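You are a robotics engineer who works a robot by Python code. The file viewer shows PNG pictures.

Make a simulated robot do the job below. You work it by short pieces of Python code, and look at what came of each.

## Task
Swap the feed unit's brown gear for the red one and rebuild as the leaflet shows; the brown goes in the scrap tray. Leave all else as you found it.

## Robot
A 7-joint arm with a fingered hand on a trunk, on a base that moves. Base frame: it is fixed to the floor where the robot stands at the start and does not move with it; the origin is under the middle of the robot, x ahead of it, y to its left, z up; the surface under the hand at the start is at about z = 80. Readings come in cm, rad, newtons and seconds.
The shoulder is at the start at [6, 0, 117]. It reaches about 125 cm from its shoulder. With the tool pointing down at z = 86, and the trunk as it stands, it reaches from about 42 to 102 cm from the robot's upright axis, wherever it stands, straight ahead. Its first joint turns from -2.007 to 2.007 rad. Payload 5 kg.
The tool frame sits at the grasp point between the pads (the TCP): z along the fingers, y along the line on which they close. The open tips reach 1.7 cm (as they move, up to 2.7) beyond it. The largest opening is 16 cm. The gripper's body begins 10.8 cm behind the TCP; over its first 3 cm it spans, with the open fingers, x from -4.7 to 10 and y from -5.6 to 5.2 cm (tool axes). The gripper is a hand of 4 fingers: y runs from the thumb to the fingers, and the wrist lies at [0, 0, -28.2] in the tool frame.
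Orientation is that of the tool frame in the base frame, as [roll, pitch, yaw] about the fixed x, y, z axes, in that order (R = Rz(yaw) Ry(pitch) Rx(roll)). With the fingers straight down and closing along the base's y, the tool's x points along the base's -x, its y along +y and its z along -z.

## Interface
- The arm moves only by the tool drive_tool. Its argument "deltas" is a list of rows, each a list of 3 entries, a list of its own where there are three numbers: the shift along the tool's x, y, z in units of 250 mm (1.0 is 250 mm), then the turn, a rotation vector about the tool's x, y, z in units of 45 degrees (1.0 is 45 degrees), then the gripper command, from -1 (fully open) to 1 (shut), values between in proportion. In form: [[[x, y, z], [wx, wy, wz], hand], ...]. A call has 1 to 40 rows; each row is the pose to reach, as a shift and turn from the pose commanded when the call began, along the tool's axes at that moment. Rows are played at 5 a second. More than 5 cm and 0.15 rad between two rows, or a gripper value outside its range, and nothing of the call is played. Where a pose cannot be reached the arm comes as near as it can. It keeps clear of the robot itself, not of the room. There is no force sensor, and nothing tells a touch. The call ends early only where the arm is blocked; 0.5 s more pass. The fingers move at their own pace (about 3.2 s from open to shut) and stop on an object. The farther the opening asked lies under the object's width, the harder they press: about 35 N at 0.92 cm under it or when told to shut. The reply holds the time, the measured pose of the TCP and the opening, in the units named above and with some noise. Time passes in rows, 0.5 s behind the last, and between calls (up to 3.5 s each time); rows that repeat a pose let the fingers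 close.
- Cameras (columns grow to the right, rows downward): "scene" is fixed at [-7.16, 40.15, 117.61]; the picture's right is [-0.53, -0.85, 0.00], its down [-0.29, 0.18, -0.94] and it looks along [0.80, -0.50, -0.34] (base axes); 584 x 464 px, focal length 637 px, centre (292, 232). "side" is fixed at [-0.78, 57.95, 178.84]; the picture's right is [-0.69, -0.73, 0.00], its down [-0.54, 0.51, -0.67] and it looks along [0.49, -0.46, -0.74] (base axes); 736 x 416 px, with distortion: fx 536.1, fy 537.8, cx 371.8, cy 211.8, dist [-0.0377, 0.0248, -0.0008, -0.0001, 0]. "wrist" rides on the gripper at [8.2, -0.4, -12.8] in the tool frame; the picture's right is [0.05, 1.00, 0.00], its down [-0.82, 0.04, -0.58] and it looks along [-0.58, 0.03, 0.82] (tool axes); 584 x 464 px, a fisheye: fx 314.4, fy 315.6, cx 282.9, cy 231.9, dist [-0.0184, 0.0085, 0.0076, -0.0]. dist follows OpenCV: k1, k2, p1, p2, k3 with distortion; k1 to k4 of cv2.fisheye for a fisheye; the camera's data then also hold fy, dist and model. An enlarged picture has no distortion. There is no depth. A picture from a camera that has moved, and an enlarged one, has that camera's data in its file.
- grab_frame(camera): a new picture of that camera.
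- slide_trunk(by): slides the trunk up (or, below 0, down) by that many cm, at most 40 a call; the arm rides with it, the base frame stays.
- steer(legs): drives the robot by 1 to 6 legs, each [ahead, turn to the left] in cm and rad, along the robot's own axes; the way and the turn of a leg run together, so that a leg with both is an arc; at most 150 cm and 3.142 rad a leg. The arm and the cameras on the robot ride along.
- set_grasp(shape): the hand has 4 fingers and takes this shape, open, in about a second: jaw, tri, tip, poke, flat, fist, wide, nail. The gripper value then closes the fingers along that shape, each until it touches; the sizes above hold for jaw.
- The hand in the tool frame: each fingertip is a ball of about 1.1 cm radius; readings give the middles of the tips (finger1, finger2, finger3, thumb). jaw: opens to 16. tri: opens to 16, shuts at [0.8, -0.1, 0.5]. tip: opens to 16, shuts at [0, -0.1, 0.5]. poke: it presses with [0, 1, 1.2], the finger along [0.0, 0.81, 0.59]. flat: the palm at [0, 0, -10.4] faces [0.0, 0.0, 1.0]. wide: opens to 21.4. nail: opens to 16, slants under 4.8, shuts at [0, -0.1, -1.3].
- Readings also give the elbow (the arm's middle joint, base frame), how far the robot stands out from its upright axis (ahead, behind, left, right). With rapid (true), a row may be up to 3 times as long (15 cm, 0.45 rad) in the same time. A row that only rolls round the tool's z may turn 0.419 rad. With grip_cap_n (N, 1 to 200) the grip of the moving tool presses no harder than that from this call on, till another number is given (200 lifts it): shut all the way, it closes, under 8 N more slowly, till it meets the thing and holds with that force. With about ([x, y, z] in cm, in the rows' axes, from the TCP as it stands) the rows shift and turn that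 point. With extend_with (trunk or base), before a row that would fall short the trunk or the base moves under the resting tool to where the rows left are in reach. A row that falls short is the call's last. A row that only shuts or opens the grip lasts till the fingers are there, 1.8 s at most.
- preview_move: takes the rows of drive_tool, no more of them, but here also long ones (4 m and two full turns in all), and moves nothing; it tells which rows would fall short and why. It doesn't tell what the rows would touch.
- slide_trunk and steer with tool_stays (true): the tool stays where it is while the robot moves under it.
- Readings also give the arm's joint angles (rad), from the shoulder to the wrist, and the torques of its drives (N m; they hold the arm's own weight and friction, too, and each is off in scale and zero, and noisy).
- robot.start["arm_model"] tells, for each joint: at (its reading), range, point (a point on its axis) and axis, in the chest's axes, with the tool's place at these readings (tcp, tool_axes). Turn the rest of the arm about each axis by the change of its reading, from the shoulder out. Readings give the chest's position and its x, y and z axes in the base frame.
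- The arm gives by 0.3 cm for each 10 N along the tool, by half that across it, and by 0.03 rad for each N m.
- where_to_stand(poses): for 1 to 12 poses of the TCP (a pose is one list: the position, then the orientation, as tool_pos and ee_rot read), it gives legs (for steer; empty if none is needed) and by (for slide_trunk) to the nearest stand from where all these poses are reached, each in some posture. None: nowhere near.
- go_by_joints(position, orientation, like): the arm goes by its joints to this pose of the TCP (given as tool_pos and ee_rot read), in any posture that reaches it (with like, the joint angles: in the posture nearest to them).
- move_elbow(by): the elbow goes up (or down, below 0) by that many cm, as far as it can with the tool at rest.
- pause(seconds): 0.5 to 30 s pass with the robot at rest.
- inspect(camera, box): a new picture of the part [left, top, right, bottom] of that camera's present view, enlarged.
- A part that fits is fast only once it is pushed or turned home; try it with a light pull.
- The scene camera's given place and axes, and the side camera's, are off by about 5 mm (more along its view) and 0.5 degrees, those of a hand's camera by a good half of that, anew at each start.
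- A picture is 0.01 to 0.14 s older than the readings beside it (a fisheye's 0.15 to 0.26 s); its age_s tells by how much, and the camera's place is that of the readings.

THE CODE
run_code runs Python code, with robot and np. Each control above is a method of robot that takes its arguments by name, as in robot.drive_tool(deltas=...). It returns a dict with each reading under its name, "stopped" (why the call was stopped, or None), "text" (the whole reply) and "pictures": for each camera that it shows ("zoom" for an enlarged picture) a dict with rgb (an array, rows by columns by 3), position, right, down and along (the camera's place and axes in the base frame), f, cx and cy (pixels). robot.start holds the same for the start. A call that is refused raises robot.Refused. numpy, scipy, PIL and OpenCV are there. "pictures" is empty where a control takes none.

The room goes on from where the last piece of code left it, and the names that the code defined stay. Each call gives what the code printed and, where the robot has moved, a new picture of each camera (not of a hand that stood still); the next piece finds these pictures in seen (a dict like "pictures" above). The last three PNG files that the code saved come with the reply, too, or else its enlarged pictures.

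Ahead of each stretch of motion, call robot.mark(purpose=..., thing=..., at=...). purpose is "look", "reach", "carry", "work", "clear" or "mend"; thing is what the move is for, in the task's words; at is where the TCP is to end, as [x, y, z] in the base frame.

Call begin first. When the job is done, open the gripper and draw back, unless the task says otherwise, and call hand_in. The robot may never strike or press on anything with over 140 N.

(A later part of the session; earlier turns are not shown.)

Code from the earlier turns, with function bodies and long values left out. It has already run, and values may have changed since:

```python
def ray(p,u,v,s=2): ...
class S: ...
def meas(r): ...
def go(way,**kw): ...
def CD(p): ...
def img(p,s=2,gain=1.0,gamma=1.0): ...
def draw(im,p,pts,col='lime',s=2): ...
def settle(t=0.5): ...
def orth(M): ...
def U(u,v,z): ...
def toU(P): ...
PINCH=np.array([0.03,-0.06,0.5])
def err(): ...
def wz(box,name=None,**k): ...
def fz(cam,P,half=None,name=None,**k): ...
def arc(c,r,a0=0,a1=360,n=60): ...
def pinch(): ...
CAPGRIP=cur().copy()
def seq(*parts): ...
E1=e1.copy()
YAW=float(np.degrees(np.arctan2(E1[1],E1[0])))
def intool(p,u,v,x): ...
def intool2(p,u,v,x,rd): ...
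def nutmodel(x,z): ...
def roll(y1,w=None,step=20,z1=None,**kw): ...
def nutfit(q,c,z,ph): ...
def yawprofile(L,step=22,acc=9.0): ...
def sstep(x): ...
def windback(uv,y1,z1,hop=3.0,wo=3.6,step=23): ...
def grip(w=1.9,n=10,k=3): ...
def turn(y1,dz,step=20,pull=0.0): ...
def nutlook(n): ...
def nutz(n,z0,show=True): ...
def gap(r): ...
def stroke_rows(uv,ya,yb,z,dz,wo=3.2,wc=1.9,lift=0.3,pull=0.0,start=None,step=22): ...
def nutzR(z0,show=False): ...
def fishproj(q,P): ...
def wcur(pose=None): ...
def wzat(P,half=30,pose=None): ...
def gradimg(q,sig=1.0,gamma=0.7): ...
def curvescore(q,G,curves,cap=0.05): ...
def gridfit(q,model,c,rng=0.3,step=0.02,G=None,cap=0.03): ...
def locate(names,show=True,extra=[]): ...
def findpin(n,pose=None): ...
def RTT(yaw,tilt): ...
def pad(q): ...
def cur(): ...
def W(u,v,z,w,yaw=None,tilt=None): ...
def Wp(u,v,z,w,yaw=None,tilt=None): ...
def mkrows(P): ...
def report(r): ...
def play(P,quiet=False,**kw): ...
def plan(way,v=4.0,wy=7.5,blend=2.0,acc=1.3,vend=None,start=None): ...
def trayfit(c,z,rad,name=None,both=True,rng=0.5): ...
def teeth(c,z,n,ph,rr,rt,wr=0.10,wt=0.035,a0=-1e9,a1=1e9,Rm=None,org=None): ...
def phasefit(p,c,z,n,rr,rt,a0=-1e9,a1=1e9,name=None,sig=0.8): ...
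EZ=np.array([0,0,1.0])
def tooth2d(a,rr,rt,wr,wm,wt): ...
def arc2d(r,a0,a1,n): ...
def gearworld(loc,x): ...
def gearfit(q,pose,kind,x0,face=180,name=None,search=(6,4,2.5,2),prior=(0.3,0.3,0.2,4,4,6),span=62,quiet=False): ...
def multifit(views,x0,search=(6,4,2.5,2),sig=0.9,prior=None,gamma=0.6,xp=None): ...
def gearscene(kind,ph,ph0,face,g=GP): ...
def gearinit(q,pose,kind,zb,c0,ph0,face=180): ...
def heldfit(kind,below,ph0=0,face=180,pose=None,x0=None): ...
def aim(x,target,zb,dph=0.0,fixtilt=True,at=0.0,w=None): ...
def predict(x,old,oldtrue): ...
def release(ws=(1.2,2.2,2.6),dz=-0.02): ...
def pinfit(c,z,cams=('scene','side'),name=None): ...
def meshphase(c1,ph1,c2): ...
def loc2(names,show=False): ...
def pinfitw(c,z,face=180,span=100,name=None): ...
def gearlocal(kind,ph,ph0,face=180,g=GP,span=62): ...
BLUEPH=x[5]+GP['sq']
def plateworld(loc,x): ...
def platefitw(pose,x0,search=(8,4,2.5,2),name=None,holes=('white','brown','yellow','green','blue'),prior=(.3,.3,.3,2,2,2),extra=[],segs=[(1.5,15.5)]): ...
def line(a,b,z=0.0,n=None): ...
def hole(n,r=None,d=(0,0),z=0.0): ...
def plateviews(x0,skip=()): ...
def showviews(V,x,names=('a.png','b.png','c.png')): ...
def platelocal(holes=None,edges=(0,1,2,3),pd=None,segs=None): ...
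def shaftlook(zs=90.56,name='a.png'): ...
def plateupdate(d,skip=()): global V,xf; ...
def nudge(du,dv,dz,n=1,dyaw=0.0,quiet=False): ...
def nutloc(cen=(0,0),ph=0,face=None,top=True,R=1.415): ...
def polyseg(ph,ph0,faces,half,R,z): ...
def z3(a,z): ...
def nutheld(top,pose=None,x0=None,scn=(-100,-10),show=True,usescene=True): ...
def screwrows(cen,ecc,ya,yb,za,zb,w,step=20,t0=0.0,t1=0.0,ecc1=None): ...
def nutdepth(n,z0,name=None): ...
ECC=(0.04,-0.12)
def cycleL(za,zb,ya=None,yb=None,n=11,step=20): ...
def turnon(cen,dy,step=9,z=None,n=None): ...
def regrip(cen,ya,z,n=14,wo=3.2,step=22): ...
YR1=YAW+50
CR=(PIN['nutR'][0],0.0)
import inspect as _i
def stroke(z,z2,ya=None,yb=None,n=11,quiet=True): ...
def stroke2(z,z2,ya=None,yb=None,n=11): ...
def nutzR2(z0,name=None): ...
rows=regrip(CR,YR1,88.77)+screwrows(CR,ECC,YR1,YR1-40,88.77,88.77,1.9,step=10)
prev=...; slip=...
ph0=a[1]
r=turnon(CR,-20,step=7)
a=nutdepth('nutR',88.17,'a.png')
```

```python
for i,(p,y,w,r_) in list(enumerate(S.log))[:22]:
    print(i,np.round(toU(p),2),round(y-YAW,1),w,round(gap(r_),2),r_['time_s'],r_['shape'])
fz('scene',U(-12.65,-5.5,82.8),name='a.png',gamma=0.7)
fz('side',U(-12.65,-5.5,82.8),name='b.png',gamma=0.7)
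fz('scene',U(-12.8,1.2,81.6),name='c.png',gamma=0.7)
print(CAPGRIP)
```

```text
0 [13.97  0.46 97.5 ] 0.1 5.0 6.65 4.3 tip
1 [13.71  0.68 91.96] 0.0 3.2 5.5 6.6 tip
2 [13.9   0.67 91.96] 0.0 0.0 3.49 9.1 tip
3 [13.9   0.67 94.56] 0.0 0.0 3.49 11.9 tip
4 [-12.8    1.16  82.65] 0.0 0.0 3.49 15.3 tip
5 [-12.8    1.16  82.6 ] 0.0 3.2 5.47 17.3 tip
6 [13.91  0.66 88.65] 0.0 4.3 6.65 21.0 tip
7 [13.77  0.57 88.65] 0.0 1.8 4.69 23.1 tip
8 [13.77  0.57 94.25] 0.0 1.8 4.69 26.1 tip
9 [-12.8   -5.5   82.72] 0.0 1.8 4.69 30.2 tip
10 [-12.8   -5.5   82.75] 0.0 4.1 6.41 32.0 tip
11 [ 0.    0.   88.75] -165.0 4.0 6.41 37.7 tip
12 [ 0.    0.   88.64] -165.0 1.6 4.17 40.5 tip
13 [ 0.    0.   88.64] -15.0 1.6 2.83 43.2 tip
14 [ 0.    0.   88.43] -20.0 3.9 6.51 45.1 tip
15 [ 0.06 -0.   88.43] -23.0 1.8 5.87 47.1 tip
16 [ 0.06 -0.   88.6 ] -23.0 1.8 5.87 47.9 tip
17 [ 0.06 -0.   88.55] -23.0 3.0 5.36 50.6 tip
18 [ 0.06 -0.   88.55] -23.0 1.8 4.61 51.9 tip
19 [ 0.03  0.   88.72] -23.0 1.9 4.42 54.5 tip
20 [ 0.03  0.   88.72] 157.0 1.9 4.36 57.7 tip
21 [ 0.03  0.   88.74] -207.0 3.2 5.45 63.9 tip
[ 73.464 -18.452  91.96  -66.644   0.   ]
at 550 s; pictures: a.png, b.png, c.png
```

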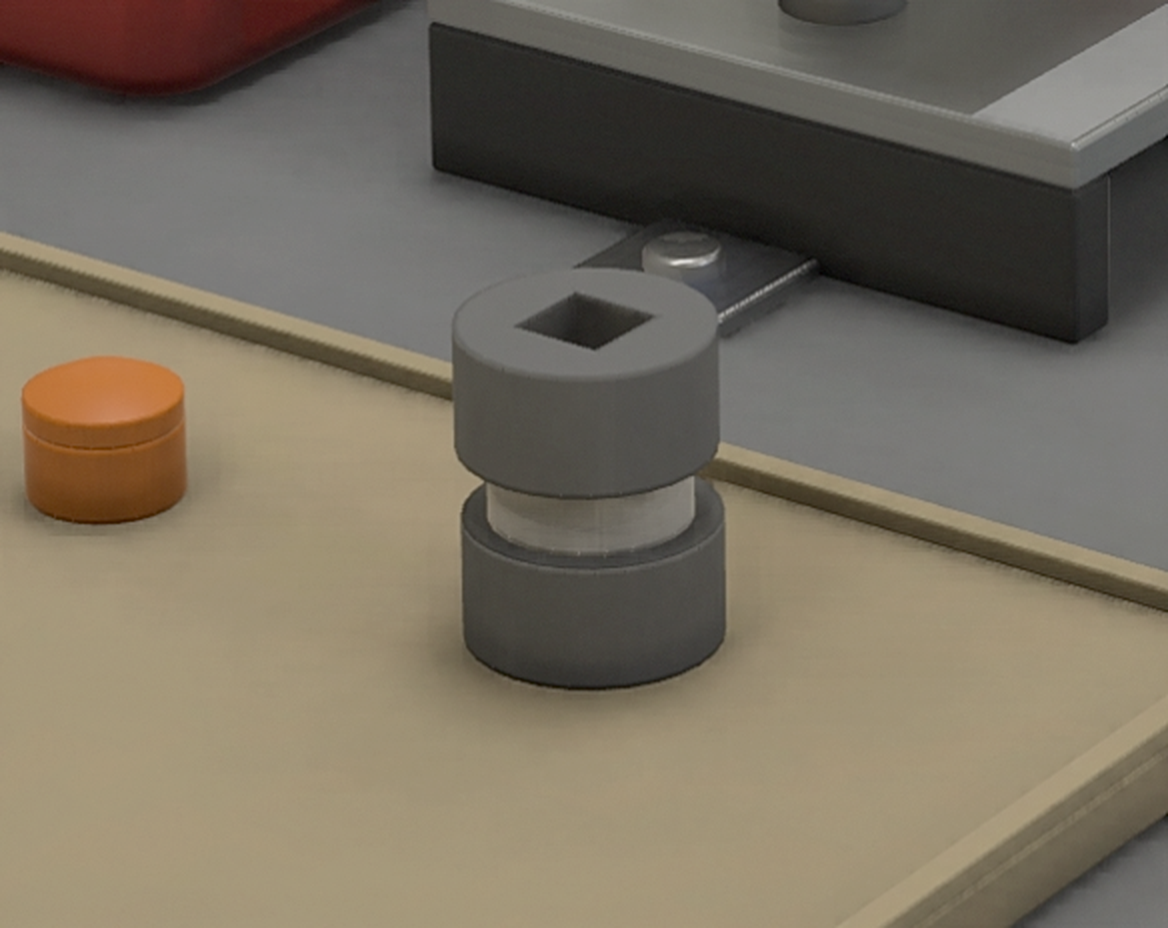

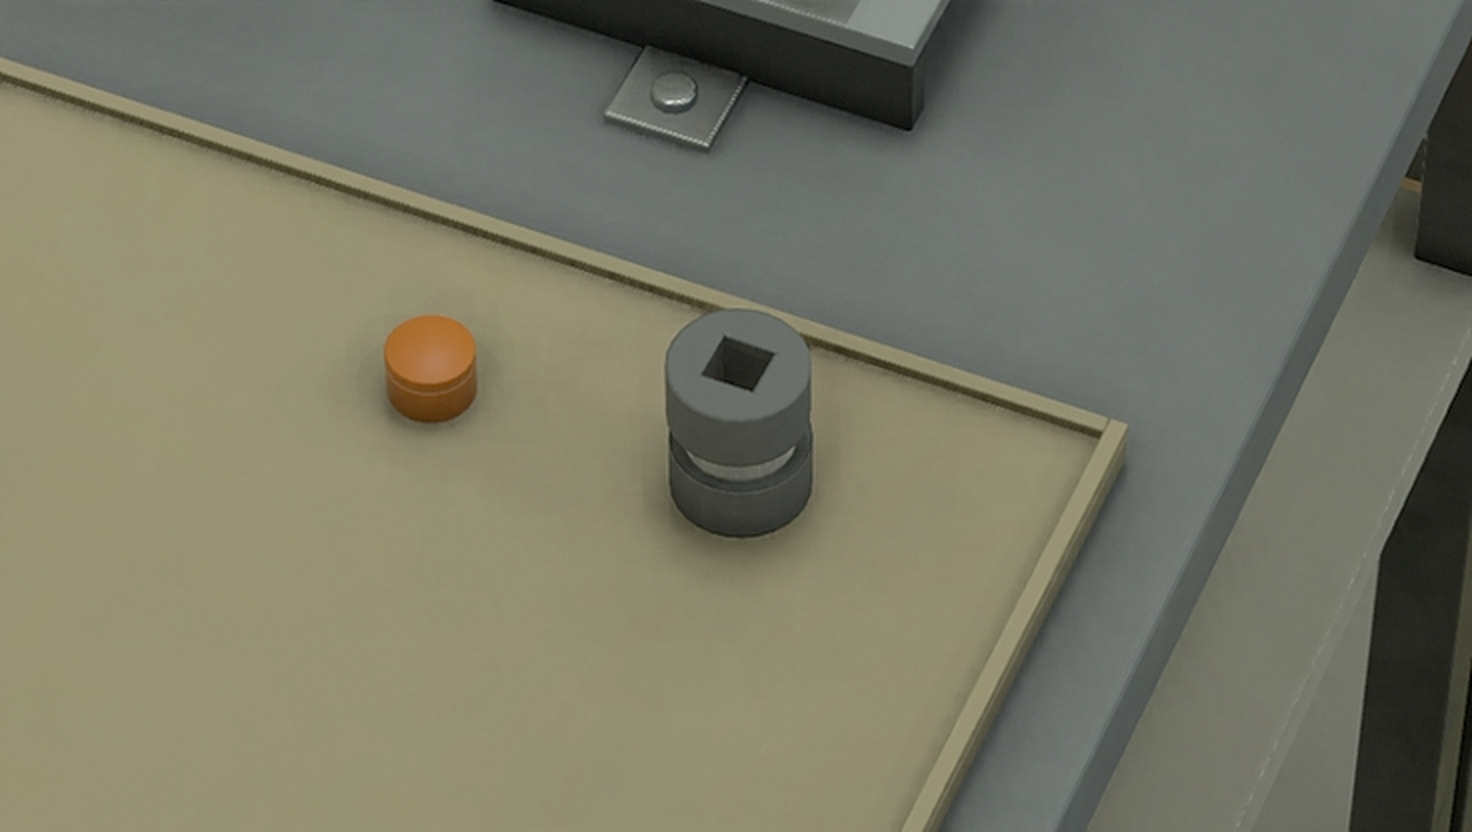

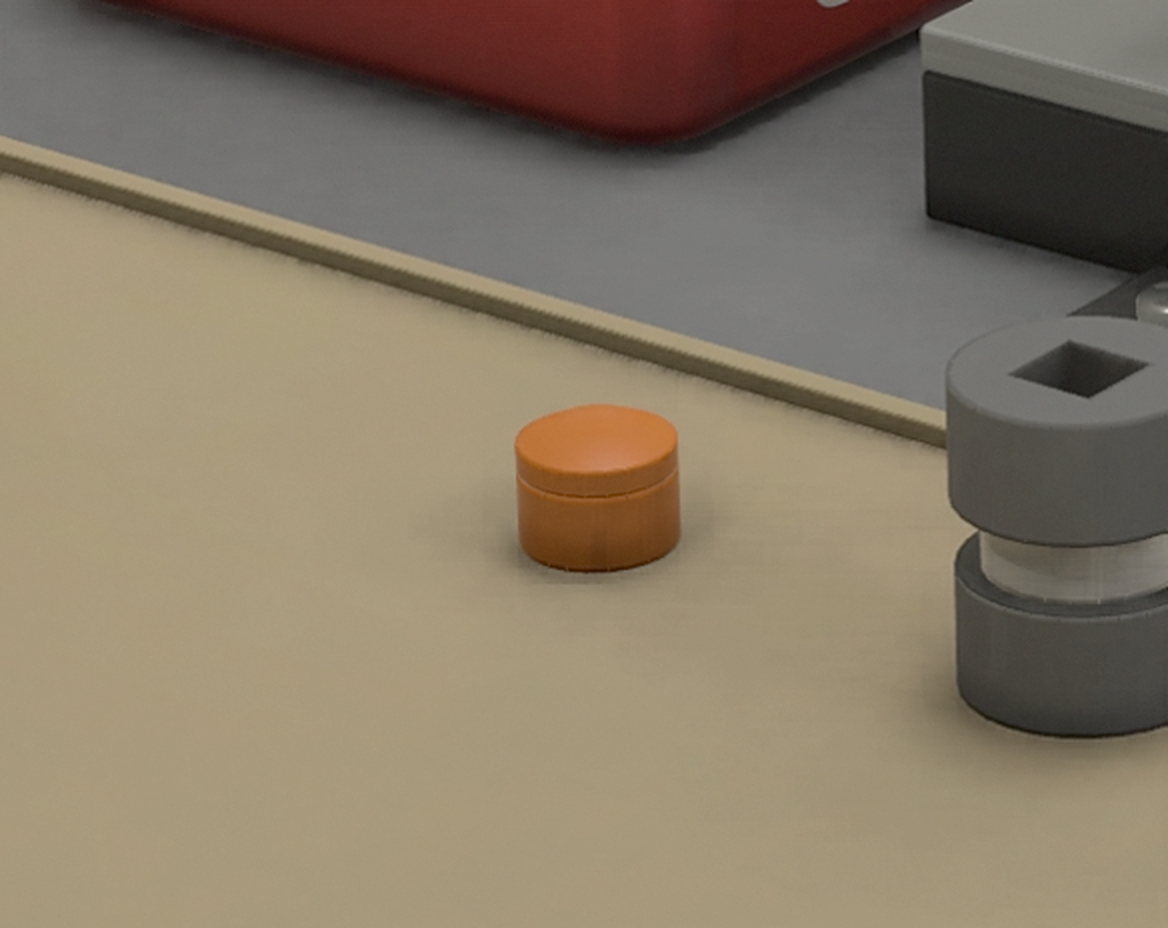

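```python
print(PINCH,BLUEPH)
ps=fz('scene',U(-12.65,-5.5,82.8));pd=fz('side',U(-12.65,-5.5,82.8))
def facing(p,c): d=toU(p['position'])-np.r_[c[0],c[1],0];return np.degrees(np.arctan2(d[1],d[0]))%360
def sq(c,z,h,ph,n=8,e=0.85):
    t=np.radians(ph);Rm=np.array([[np.cos(t),-np.sin(t)],[np.sin(t),np.cos(t)]]);out=[]
    for a,b in(((-e,1),(e,1)),((-e,-1),(e,-1)),((1,-e),(1,e)),((-1,-e),(-1,e))):
        out.append(np.array([U(*(Rm@(h*(np.array(a)+(np.array(b)-np.array(a))*s))+c),z) for s in np.linspace(0,1,n)]))
    return out
def stackmodel(p):
    f=facing(p,(-12.65,-5.5))
    def m(x):
        u1,v1,z0,u2,v2,z3_,r,ph,h,hr=x
        return [arc(U(u1,v1,z0),r,f-75,f+75,31),arc(U(u1,v1,z0+hr),r,f-75,f+75,31),arc(U(u2,v2,z3_-hr),r,f-75,f+75,31),arc(U(u2,v2,z3_),r,f+100,f+260,31),arc(U(u2,v2,z3_),r,f-75,f+75,31)]+sq(np.array([u2,v2]),z3_,h,ph)
    return m
x0=[-12.65,-5.5,80.87,-12.65,-5.45,84.4,1.4,0,0.565,1.36]
xs_,st=multifit([(ps,stackmodel(ps),1),(pd,stackmodel(pd),1)],x0,search=(12,8,5,3,2),prior=(1,1,1,1,1,1,.1,10,.1,.1))
print(np.round(xs_,3),st)
for p,n in((ps,'a.png'),(pd,'b.png')):
    im=img(p,gamma=0.7)
    for a in stackmodel(p)(xs_):draw(im,p,a)
    im.save(n)
```

```text
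[ 0.03 -0.06  0.5 ] 3.497132431985479
[-12.626  -5.451  80.86  -12.687  -5.44   84.47    1.405  -1.075   0.535   1.398] [(0.23, 0.97), (0.21, 0.96)]
at 550 s; pictures: a.png, b.png
```

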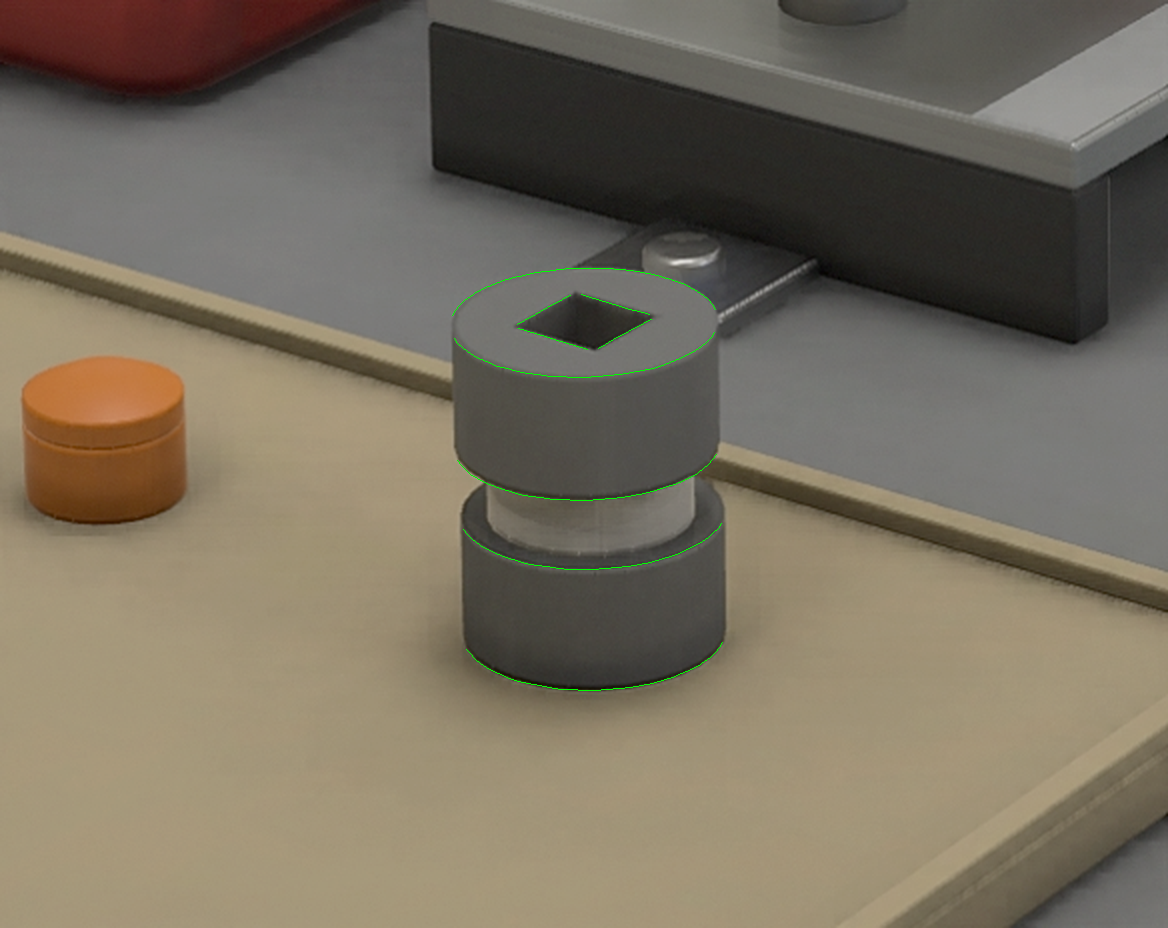

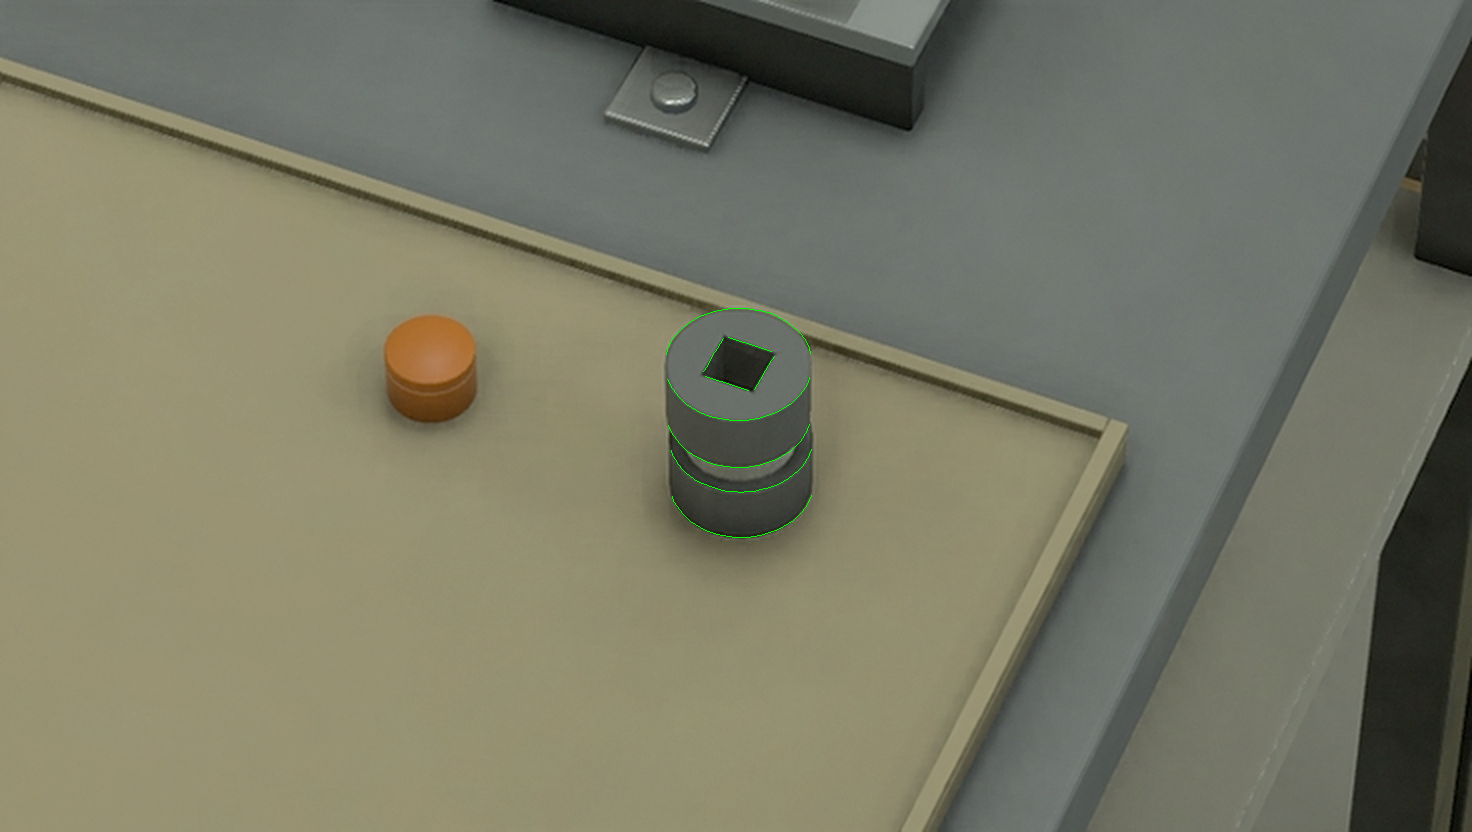

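```python
ps=fz('scene',U(13.85,0.6,89.5),name='a.png',gamma=0.7);pd=fz('side',U(13.85,0.6,89.5),name='b.png',gamma=0.7)
locate(['yellow','green','brown','nutR'])
q=wz([150,70,230,150],'c.png',gamma=0.6)
```

```text
locate [('yellow', np.float64(0.44), 0.017), ('green', np.float64(0.72), 0.025), ('brown', np.float64(0.3), 0.024), ('nutR', np.float64(0.87), 0.012)]
  true tcp [19.755 -0.089 89.115] true-cmd (uvz) [ 0.171 -0.136  0.435] pinch [19.687 -0.106 88.615] rot [0.005 0.003 0.012]
at 550 s; pictures: b.png, pins.png, c.png
```

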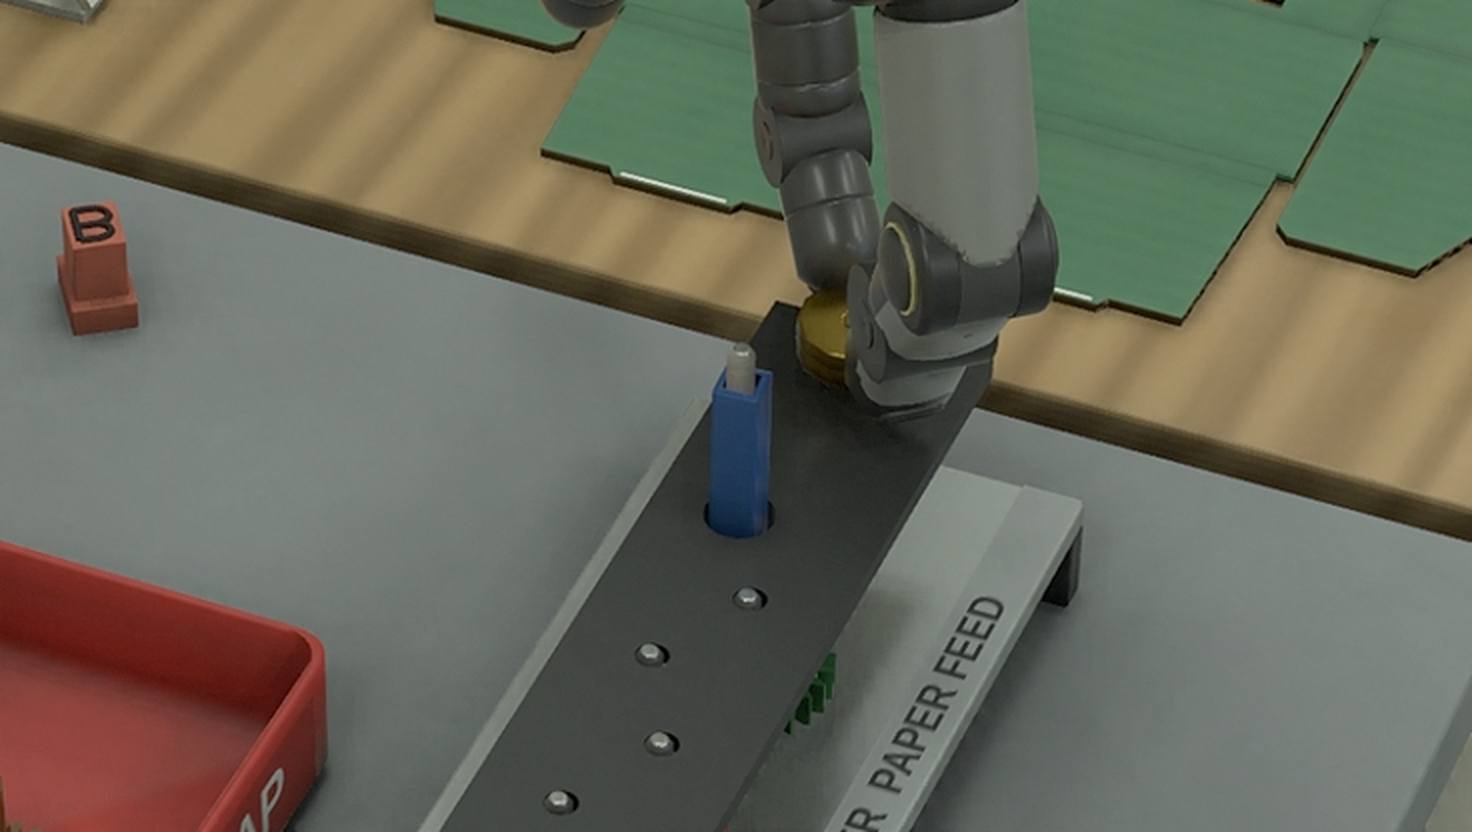

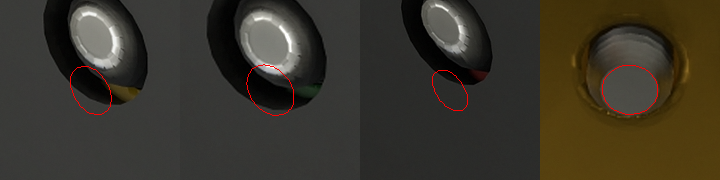

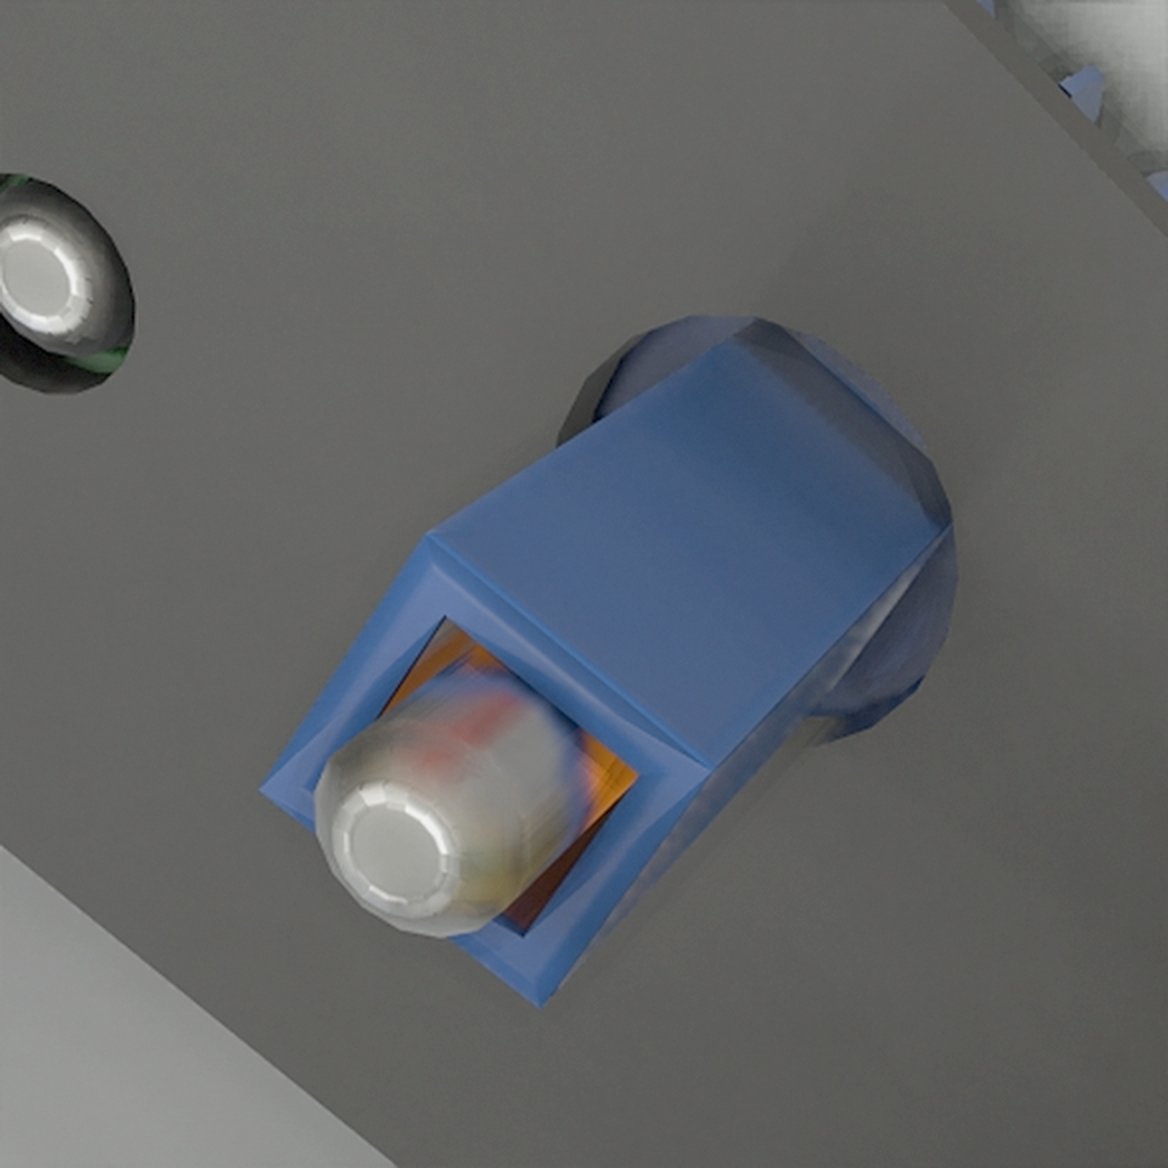

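```python
def corner(c,h,ph,k):
    t=np.radians(ph+45+90*k);return np.array(c)+h*np.sqrt(2)*np.array([np.cos(t),np.sin(t)])
def shaftm(x,vis=(1,2,3),tops=(1,2),zlo=87.2):
    # x: u,v top, ph, h, ztop, du,dv at the plate
    out=[]
    for k in vis:
        a=corner(x[:2],x[3],x[2],k);b=corner(x[:2]+x[5:7],x[3],x[2],k)
        out.append(np.array([U(*(a+(b-a)*(x[4]-z)/3.7),z) for z in np.linspace(x[4]-0.15,zlo,20)]))
    for k in tops:
        a=corner(x[:2],x[3],x[2],k);b=corner(x[:2],x[3],x[2],k+1)
        out.append(np.array([U(*(a+(b-a)*s),x[4]) for s in np.linspace(0.1,0.9,12)]))
    return out
x0=np.array([13.83,0.59,3.5,0.5,90.56,0,0])
xsh,st=multifit([(ps,shaftm,1),(pd,shaftm,1)],x0,search=(8,5,3,2),prior=(.3,.3,10,.02,.2,.05,.05));print(np.round(xsh,3),st)
for p,n in((ps,'a.png'),(pd,'b.png')):
    im=img(p,gamma=0.7)
    for a in shaftm(xsh):draw(im,p,a)
    im.save(n)
# wrist: the four top corners
cs=np.array([[428,533],[709,765],[541,1008],[260,790]])/2
pts=[]
for uv in cs:
    o,d=ray(q,*uv,1) if 's' in _i.signature(ray).parameters else ray(q,*uv)
    pts.append(toU(o+d*(90.56-o[2])/d[2]))
pts=np.array(pts);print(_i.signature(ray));print(pts,pts.mean(0))
for i in range(4):
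    e=pts[(i+1)%4]-pts[i];print(round(np.hypot(*e[:2]),3),round((np.degrees(np.arctan2(e[1],e[0]))+45)%90-45,2))
```

```text
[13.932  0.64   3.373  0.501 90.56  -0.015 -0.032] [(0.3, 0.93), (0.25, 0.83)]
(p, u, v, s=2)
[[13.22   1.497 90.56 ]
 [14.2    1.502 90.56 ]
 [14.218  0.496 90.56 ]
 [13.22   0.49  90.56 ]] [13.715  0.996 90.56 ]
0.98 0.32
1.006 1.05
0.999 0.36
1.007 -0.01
at 550 s; pictures: a.png, b.png
```

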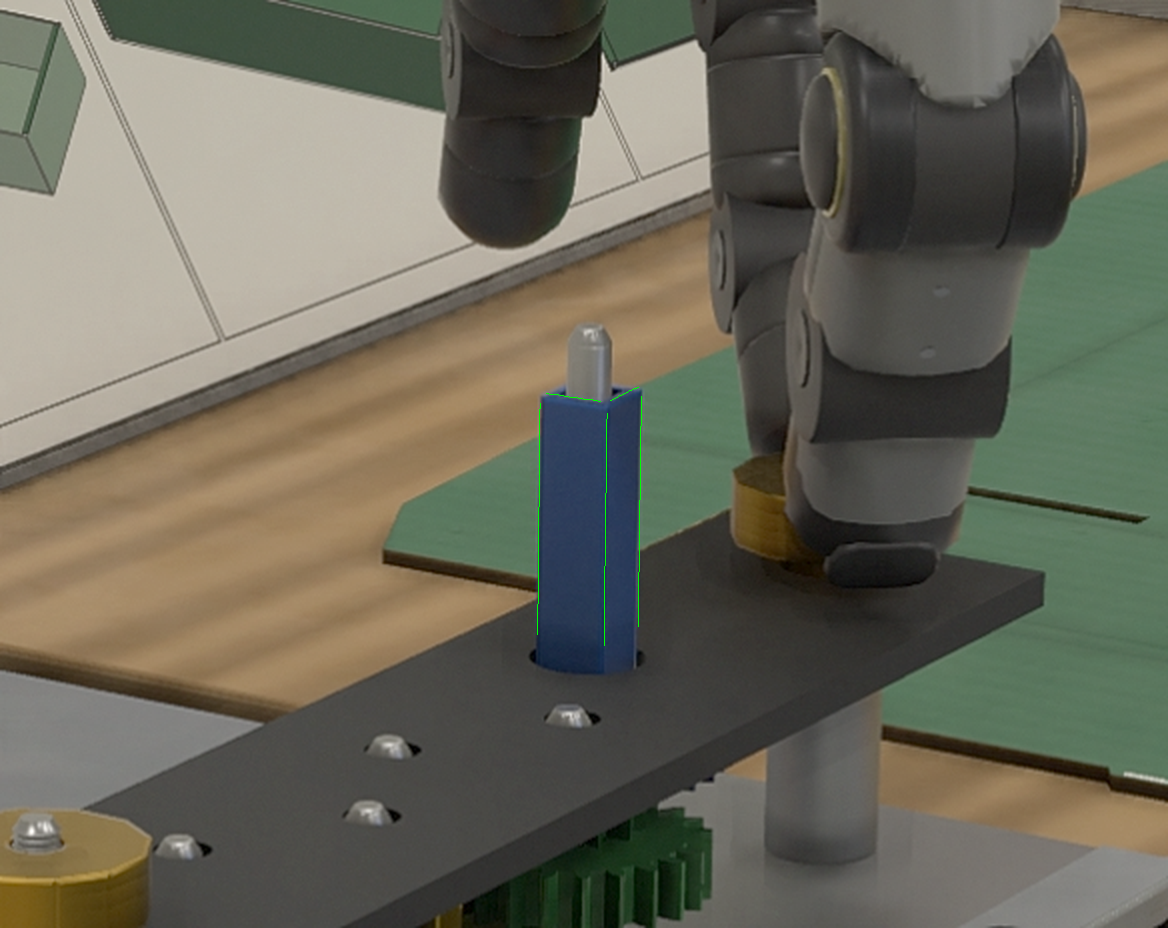

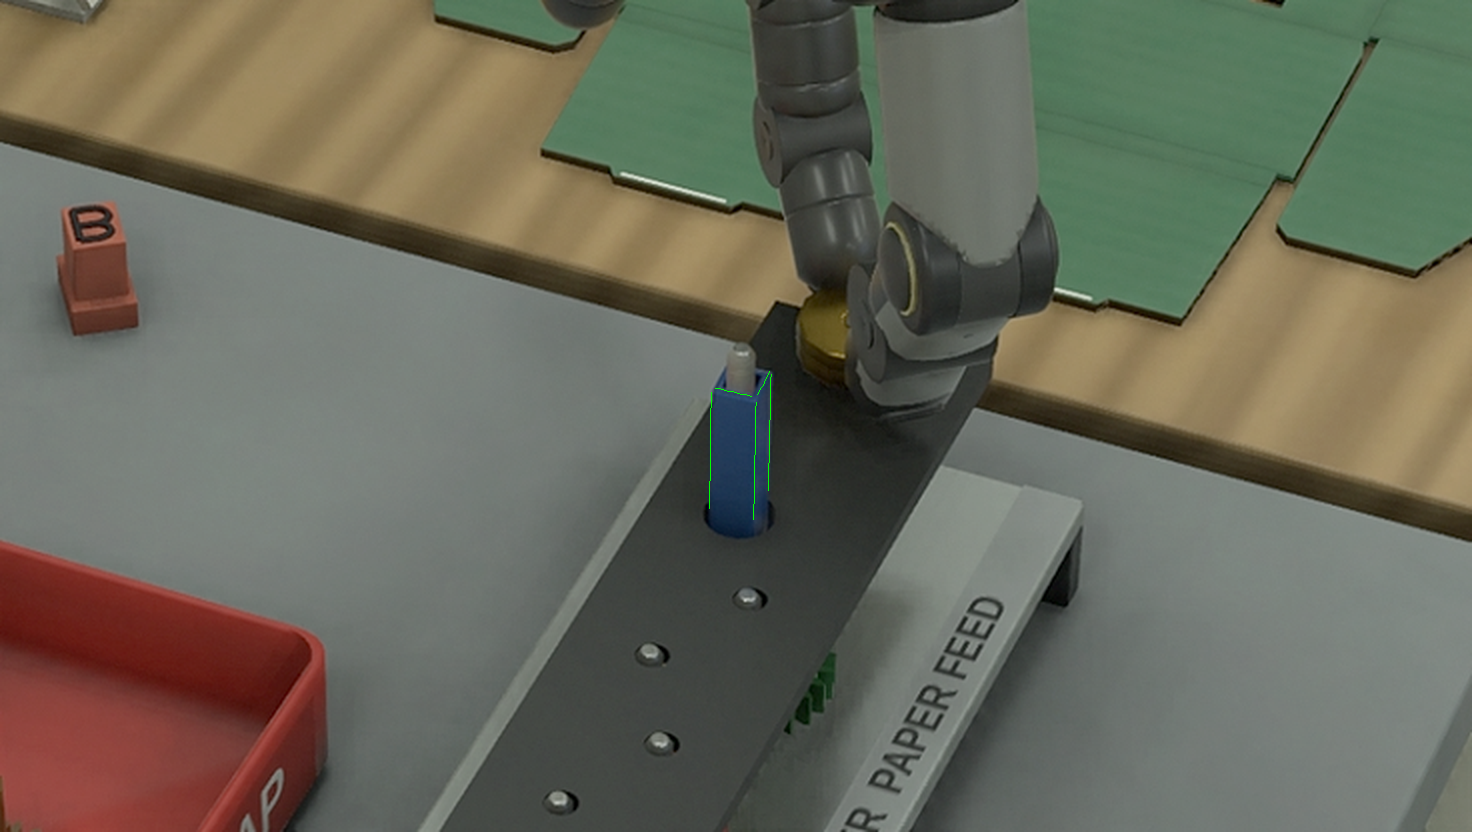

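```python
robot.mark(purpose='clear',thing='nut',at=list(map(float,U(19.6,0,92))))
c=cur();c[4]=2.6;c[2]+=0.1;c2=c.copy();c2[4]=3.5;c2[2]+=0.1
r=play([c,c2,c2],quiet=True)
robot.mark(purpose='reach',thing='roller, spacer and roller',at=list(map(float,U(-12.66,-5.42,82.72))))
r=go([W(19.6,0,94.5,4.0,yaw=YAW-46),W(11,-1.6,94.6,4.2,yaw=YAW-28),W(-12.66,-5.42,89,4.2),W(-12.66,-5.42,82.72,4.2)],v=4.0,blend=2.2,vend=0.5)
r=settle()
q=wz([205,130,355,290],'c.png',gamma=0.6)
fz('scene',U(-12.65,-5.5,82.8),name='a.png',gamma=0.7)
```

```text
t 555.7 cmd uvz [-12.66  -5.42  82.72] yaw 0.0 tilt 0.0 w 4.2 | read-cmd [-0.16  -0.034  0.05 ] rot [ 0.004  0.    -0.003] grip 3.94 tips [-0.02, 3.1, 0.66] [0.07, -3.34, 0.46] tau -32.34 -6.93 None
t 556.2 cmd uvz [-12.66  -5.42  82.72] yaw 0.0 tilt 0.0 w 4.2 | read-cmd [-0.156 -0.024  0.06 ] rot [ 0.004  0.    -0.003] grip 3.94 tips [-0.02, 3.1, 0.66] [0.07, -3.34, 0.46] tau -31.93 -8.43 None
at 556 s; pictures: scene, wrist, side, c.png, a.png
```

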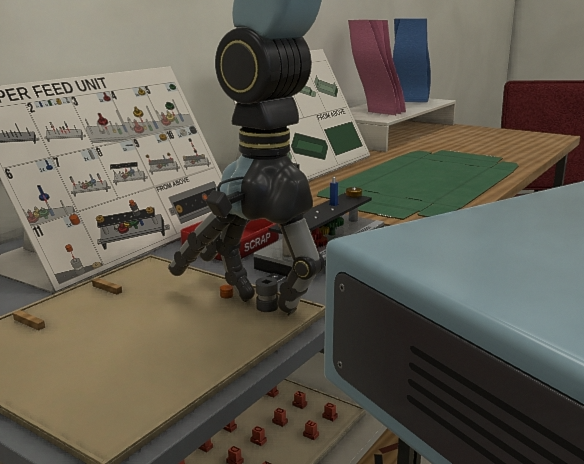

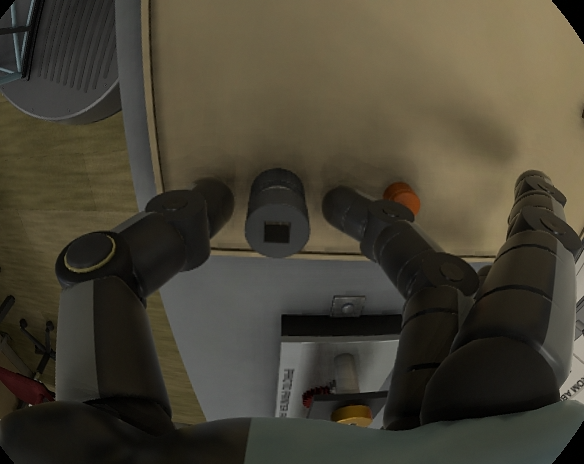

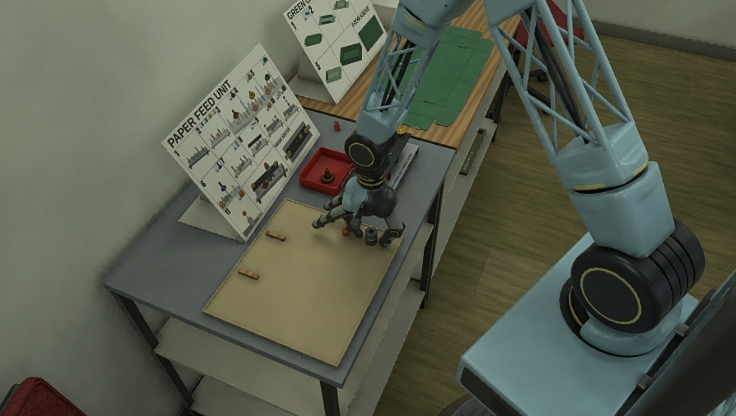

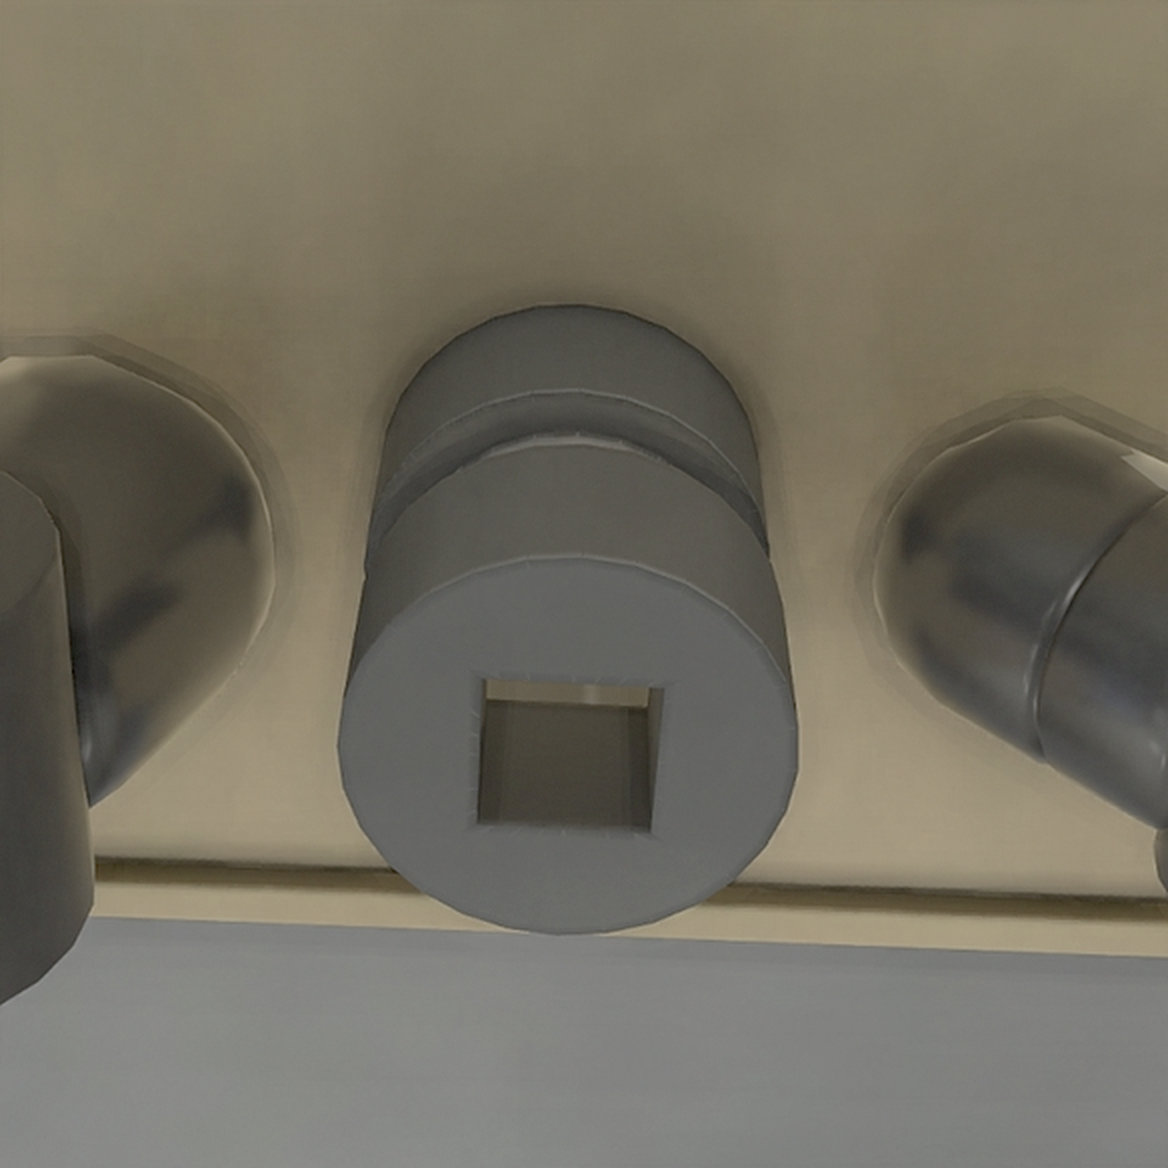

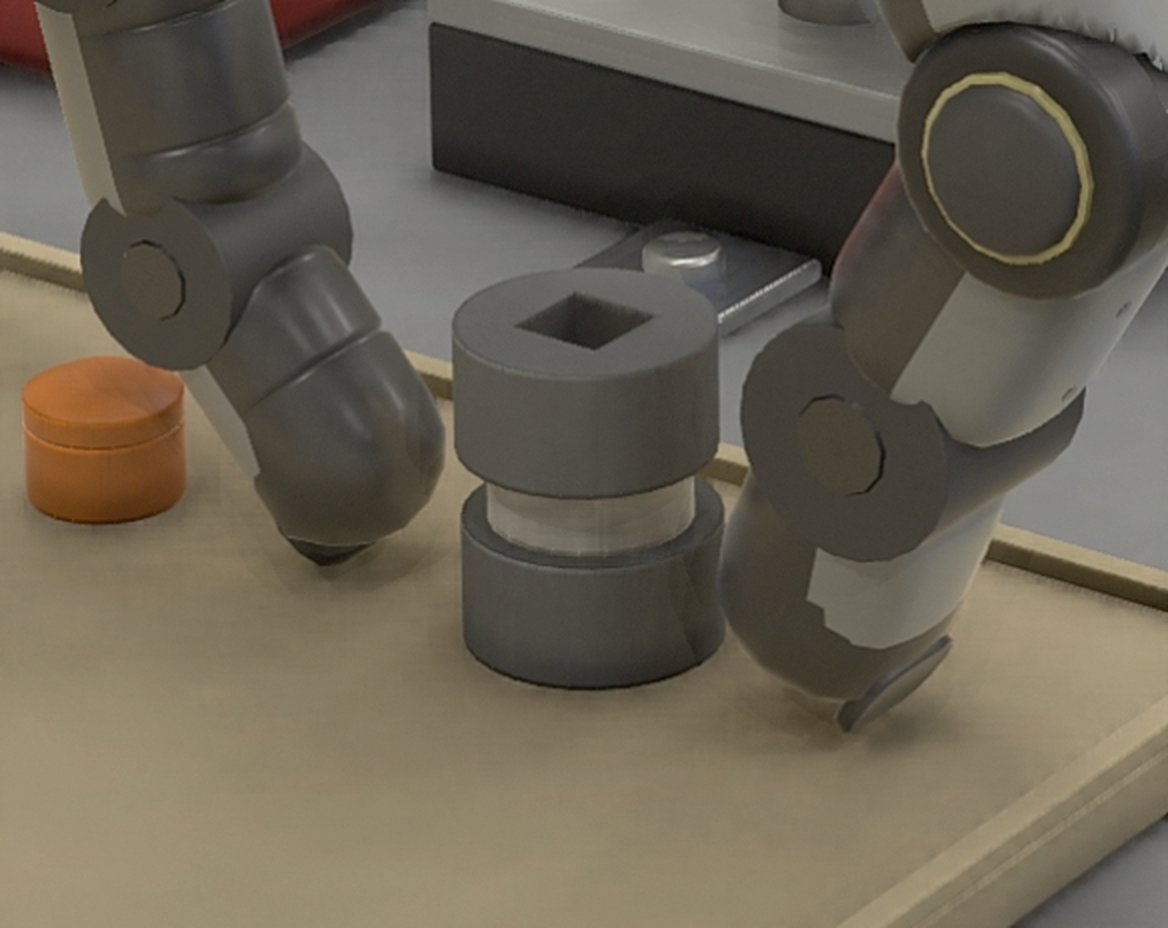

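```python
RR=1.405;HR=1.398;HS=3.61;HQ=0.535
def sqloc(c,z,h,ph,n=8,e=0.85):
    t=np.radians(ph);Rm=np.array([[np.cos(t),-np.sin(t)],[np.sin(t),np.cos(t)]]);out=[]
    for a,b in(((-e,1),(e,1)),((-e,-1),(e,-1)),((1,-e),(1,e)),((-1,-e),(-1,e))):
        out.append(z3(np.array([Rm@(h*(np.array(a)+(np.array(b)-np.array(a))*s))+c for s in np.linspace(0,1,n)]),z))
    return out
def stackloc(x,f,w0=65,w1=55,wt=75,low=None):
    # x: u,v,zbottom,tiltU,tiltV,phase,du,dv of the top roller
    d=np.array(x[6:8]);a0,a1=(f-w0,f+w0) if low is None else (f+low[0],f+low[1])
    return [z3(arc2d(RR,a0,a1,31),0),z3(arc2d(RR,max(a0,f-w1),min(a1,f+w1),31),HR),z3(arc2d(RR,f-w1,f+w1,31)+d,HS-HR),z3(arc2d(RR,f+100,f+260,31)+d,HS),z3(arc2d(RR,f-wt,f+wt,31)+d,HS)]+sqloc(d,HS,HQ,x[5])
def stackw(x): return gearworld(stackloc(x,180+S.yaw-YAW),x)
pose=meas(S.last)
x0=np.array([-12.626,-5.451,80.86,0,0,-1.07,-0.06,0.01])
s,t=gridfit(q,lambda y:stackw(np.r_[y[:2],x0[2:]]),x0[:2],0.4,0.02,G=gradimg(q,1.2))
xw1,st=multifit([(q,stackw,1)],np.r_[t,x0[2:]],search=(8,5,3,2),prior=(.5,.5,.3,1,1,3,.05,.05));print(np.round(xw1,3),st)
print('tcp read',toU(pose[0]),'roller bottom in tool',pose[1].T@(U(*xw1[:3])-pose[0]))
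im=img(q,gamma=0.6)
for a in stackw(xw1):draw(im,q,a)
im.save('a.png')
```

```text
[-12.651  -5.533  80.78    0.07    0.387  -1.46   -0.047   0.045] [(0.22, 0.92)]
tcp read [-12.816  -5.444  82.78 ] roller bottom in tool [-0.174 -0.092  1.999]
at 556 s; pictures: a.png
```

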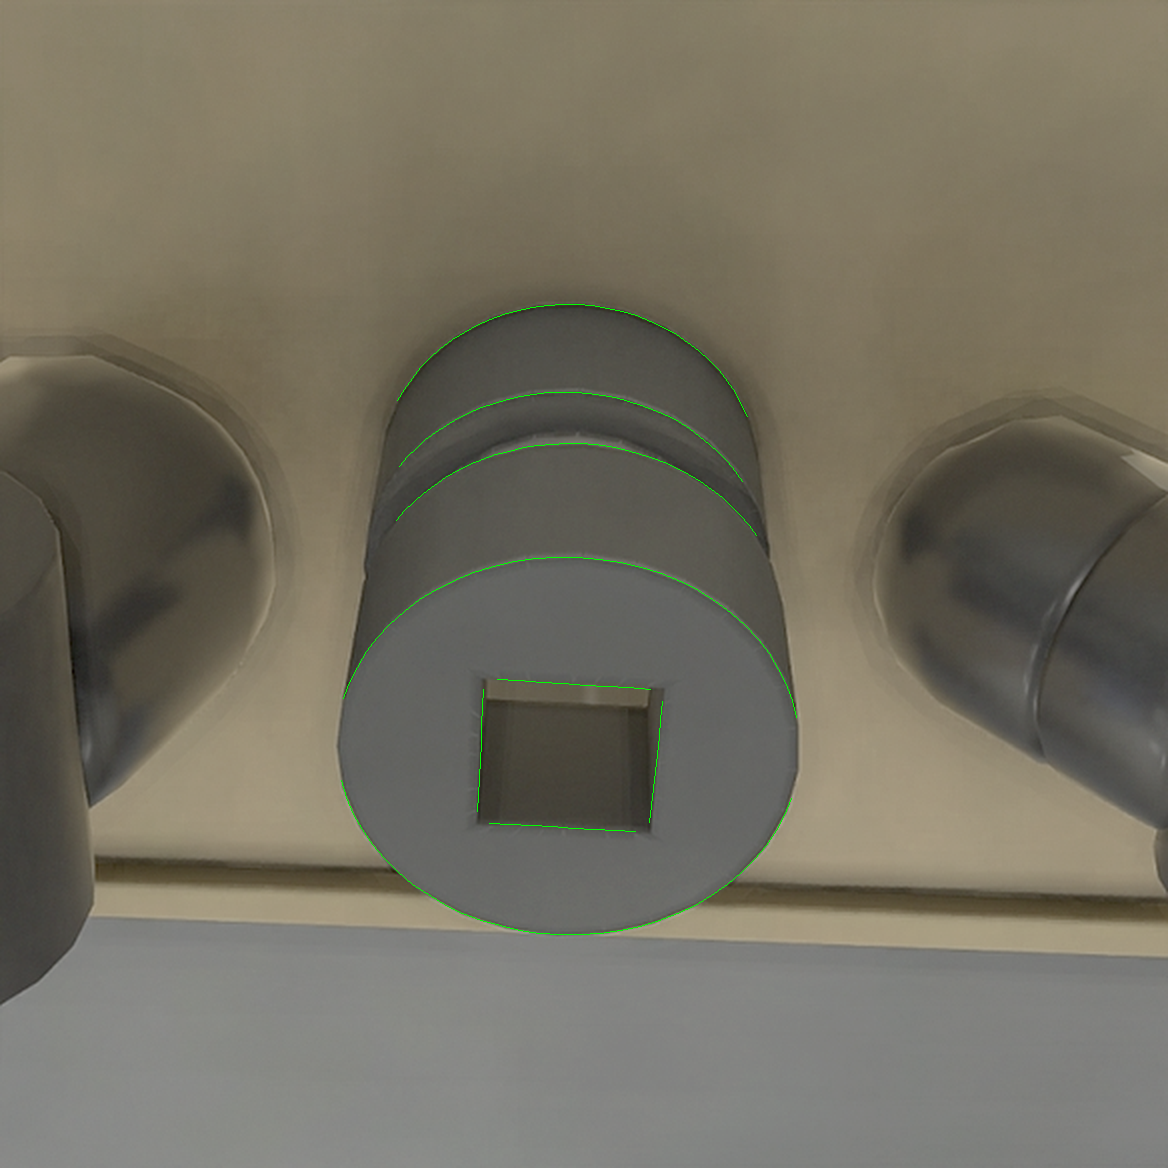

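```python
c=cur();d=0.15*E1-0.15*EZ
rows=[]
for a_,w in((0.5,3.7),(1,3.2),(1,2.8),(1,2.4),(1,1.8),(1,1.8),(1,1.8)):
    q_=c.copy();q_[:3]+=d*a_;q_[4]=w;rows.append(q_)
r=play(rows,grip_cap_n=12);r=settle();print(gap(r))
q=wz([205,130,355,290]);pose=meas(S.last)
s,t=gridfit(q,lambda y:stackw(np.r_[y[:2],xw1[2:]]),xw1[:2],0.3,0.02,G=gradimg(q,1.2))
xw2,st=multifit([(q,stackw,1)],np.r_[t,xw1[2:]],search=(8,5,3,2),prior=(.5,.5,.3,2,2,3,.05,.05));print(np.round(xw2,3),st)
print('tcp read',toU(pose[0]),'roller bottom in tool',pose[1].T@(U(*xw2[:3])-pose[0]))
im=img(q,gamma=0.6)
for a in stackw(xw2):draw(im,q,a)
im.save('a.png');ps=fz('scene',U(-12.65,-5.5,82.8),name='b.png',gamma=0.7)
```

```text
t 558.1 cmd uvz [-12.51  -5.42  82.57] yaw 0.0 tilt 0.0 w 1.8 | read-cmd [0.016 0.065 0.01 ] rot [ 0.002  0.    -0.003] grip 2.74 tips [0.04, 2.1, 0.51] [0.03, -2.58, 0.24] tau -32.11 -7.45 None
t 558.6 cmd uvz [-12.51  -5.42  82.57] yaw 0.0 tilt 0.0 w 1.8 | read-cmd [0.012 0.056 0.01 ] rot [ 0.002  0.    -0.003] grip 2.6 tips [-0.02, 2.03, 0.42] [0.02, -2.5, 0.2] tau -30.19 -8.04 None
4.529999999999999
[-12.697  -5.525  80.785  -0.069   0.413   0.369  -0.006   0.058] [(0.23, 0.93)]
tcp read [-12.498  -5.364  82.58 ] roller bottom in tool [ 0.195 -0.163  1.796]
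at 559 s; pictures: scene, wrist, side, a.png, b.png
```

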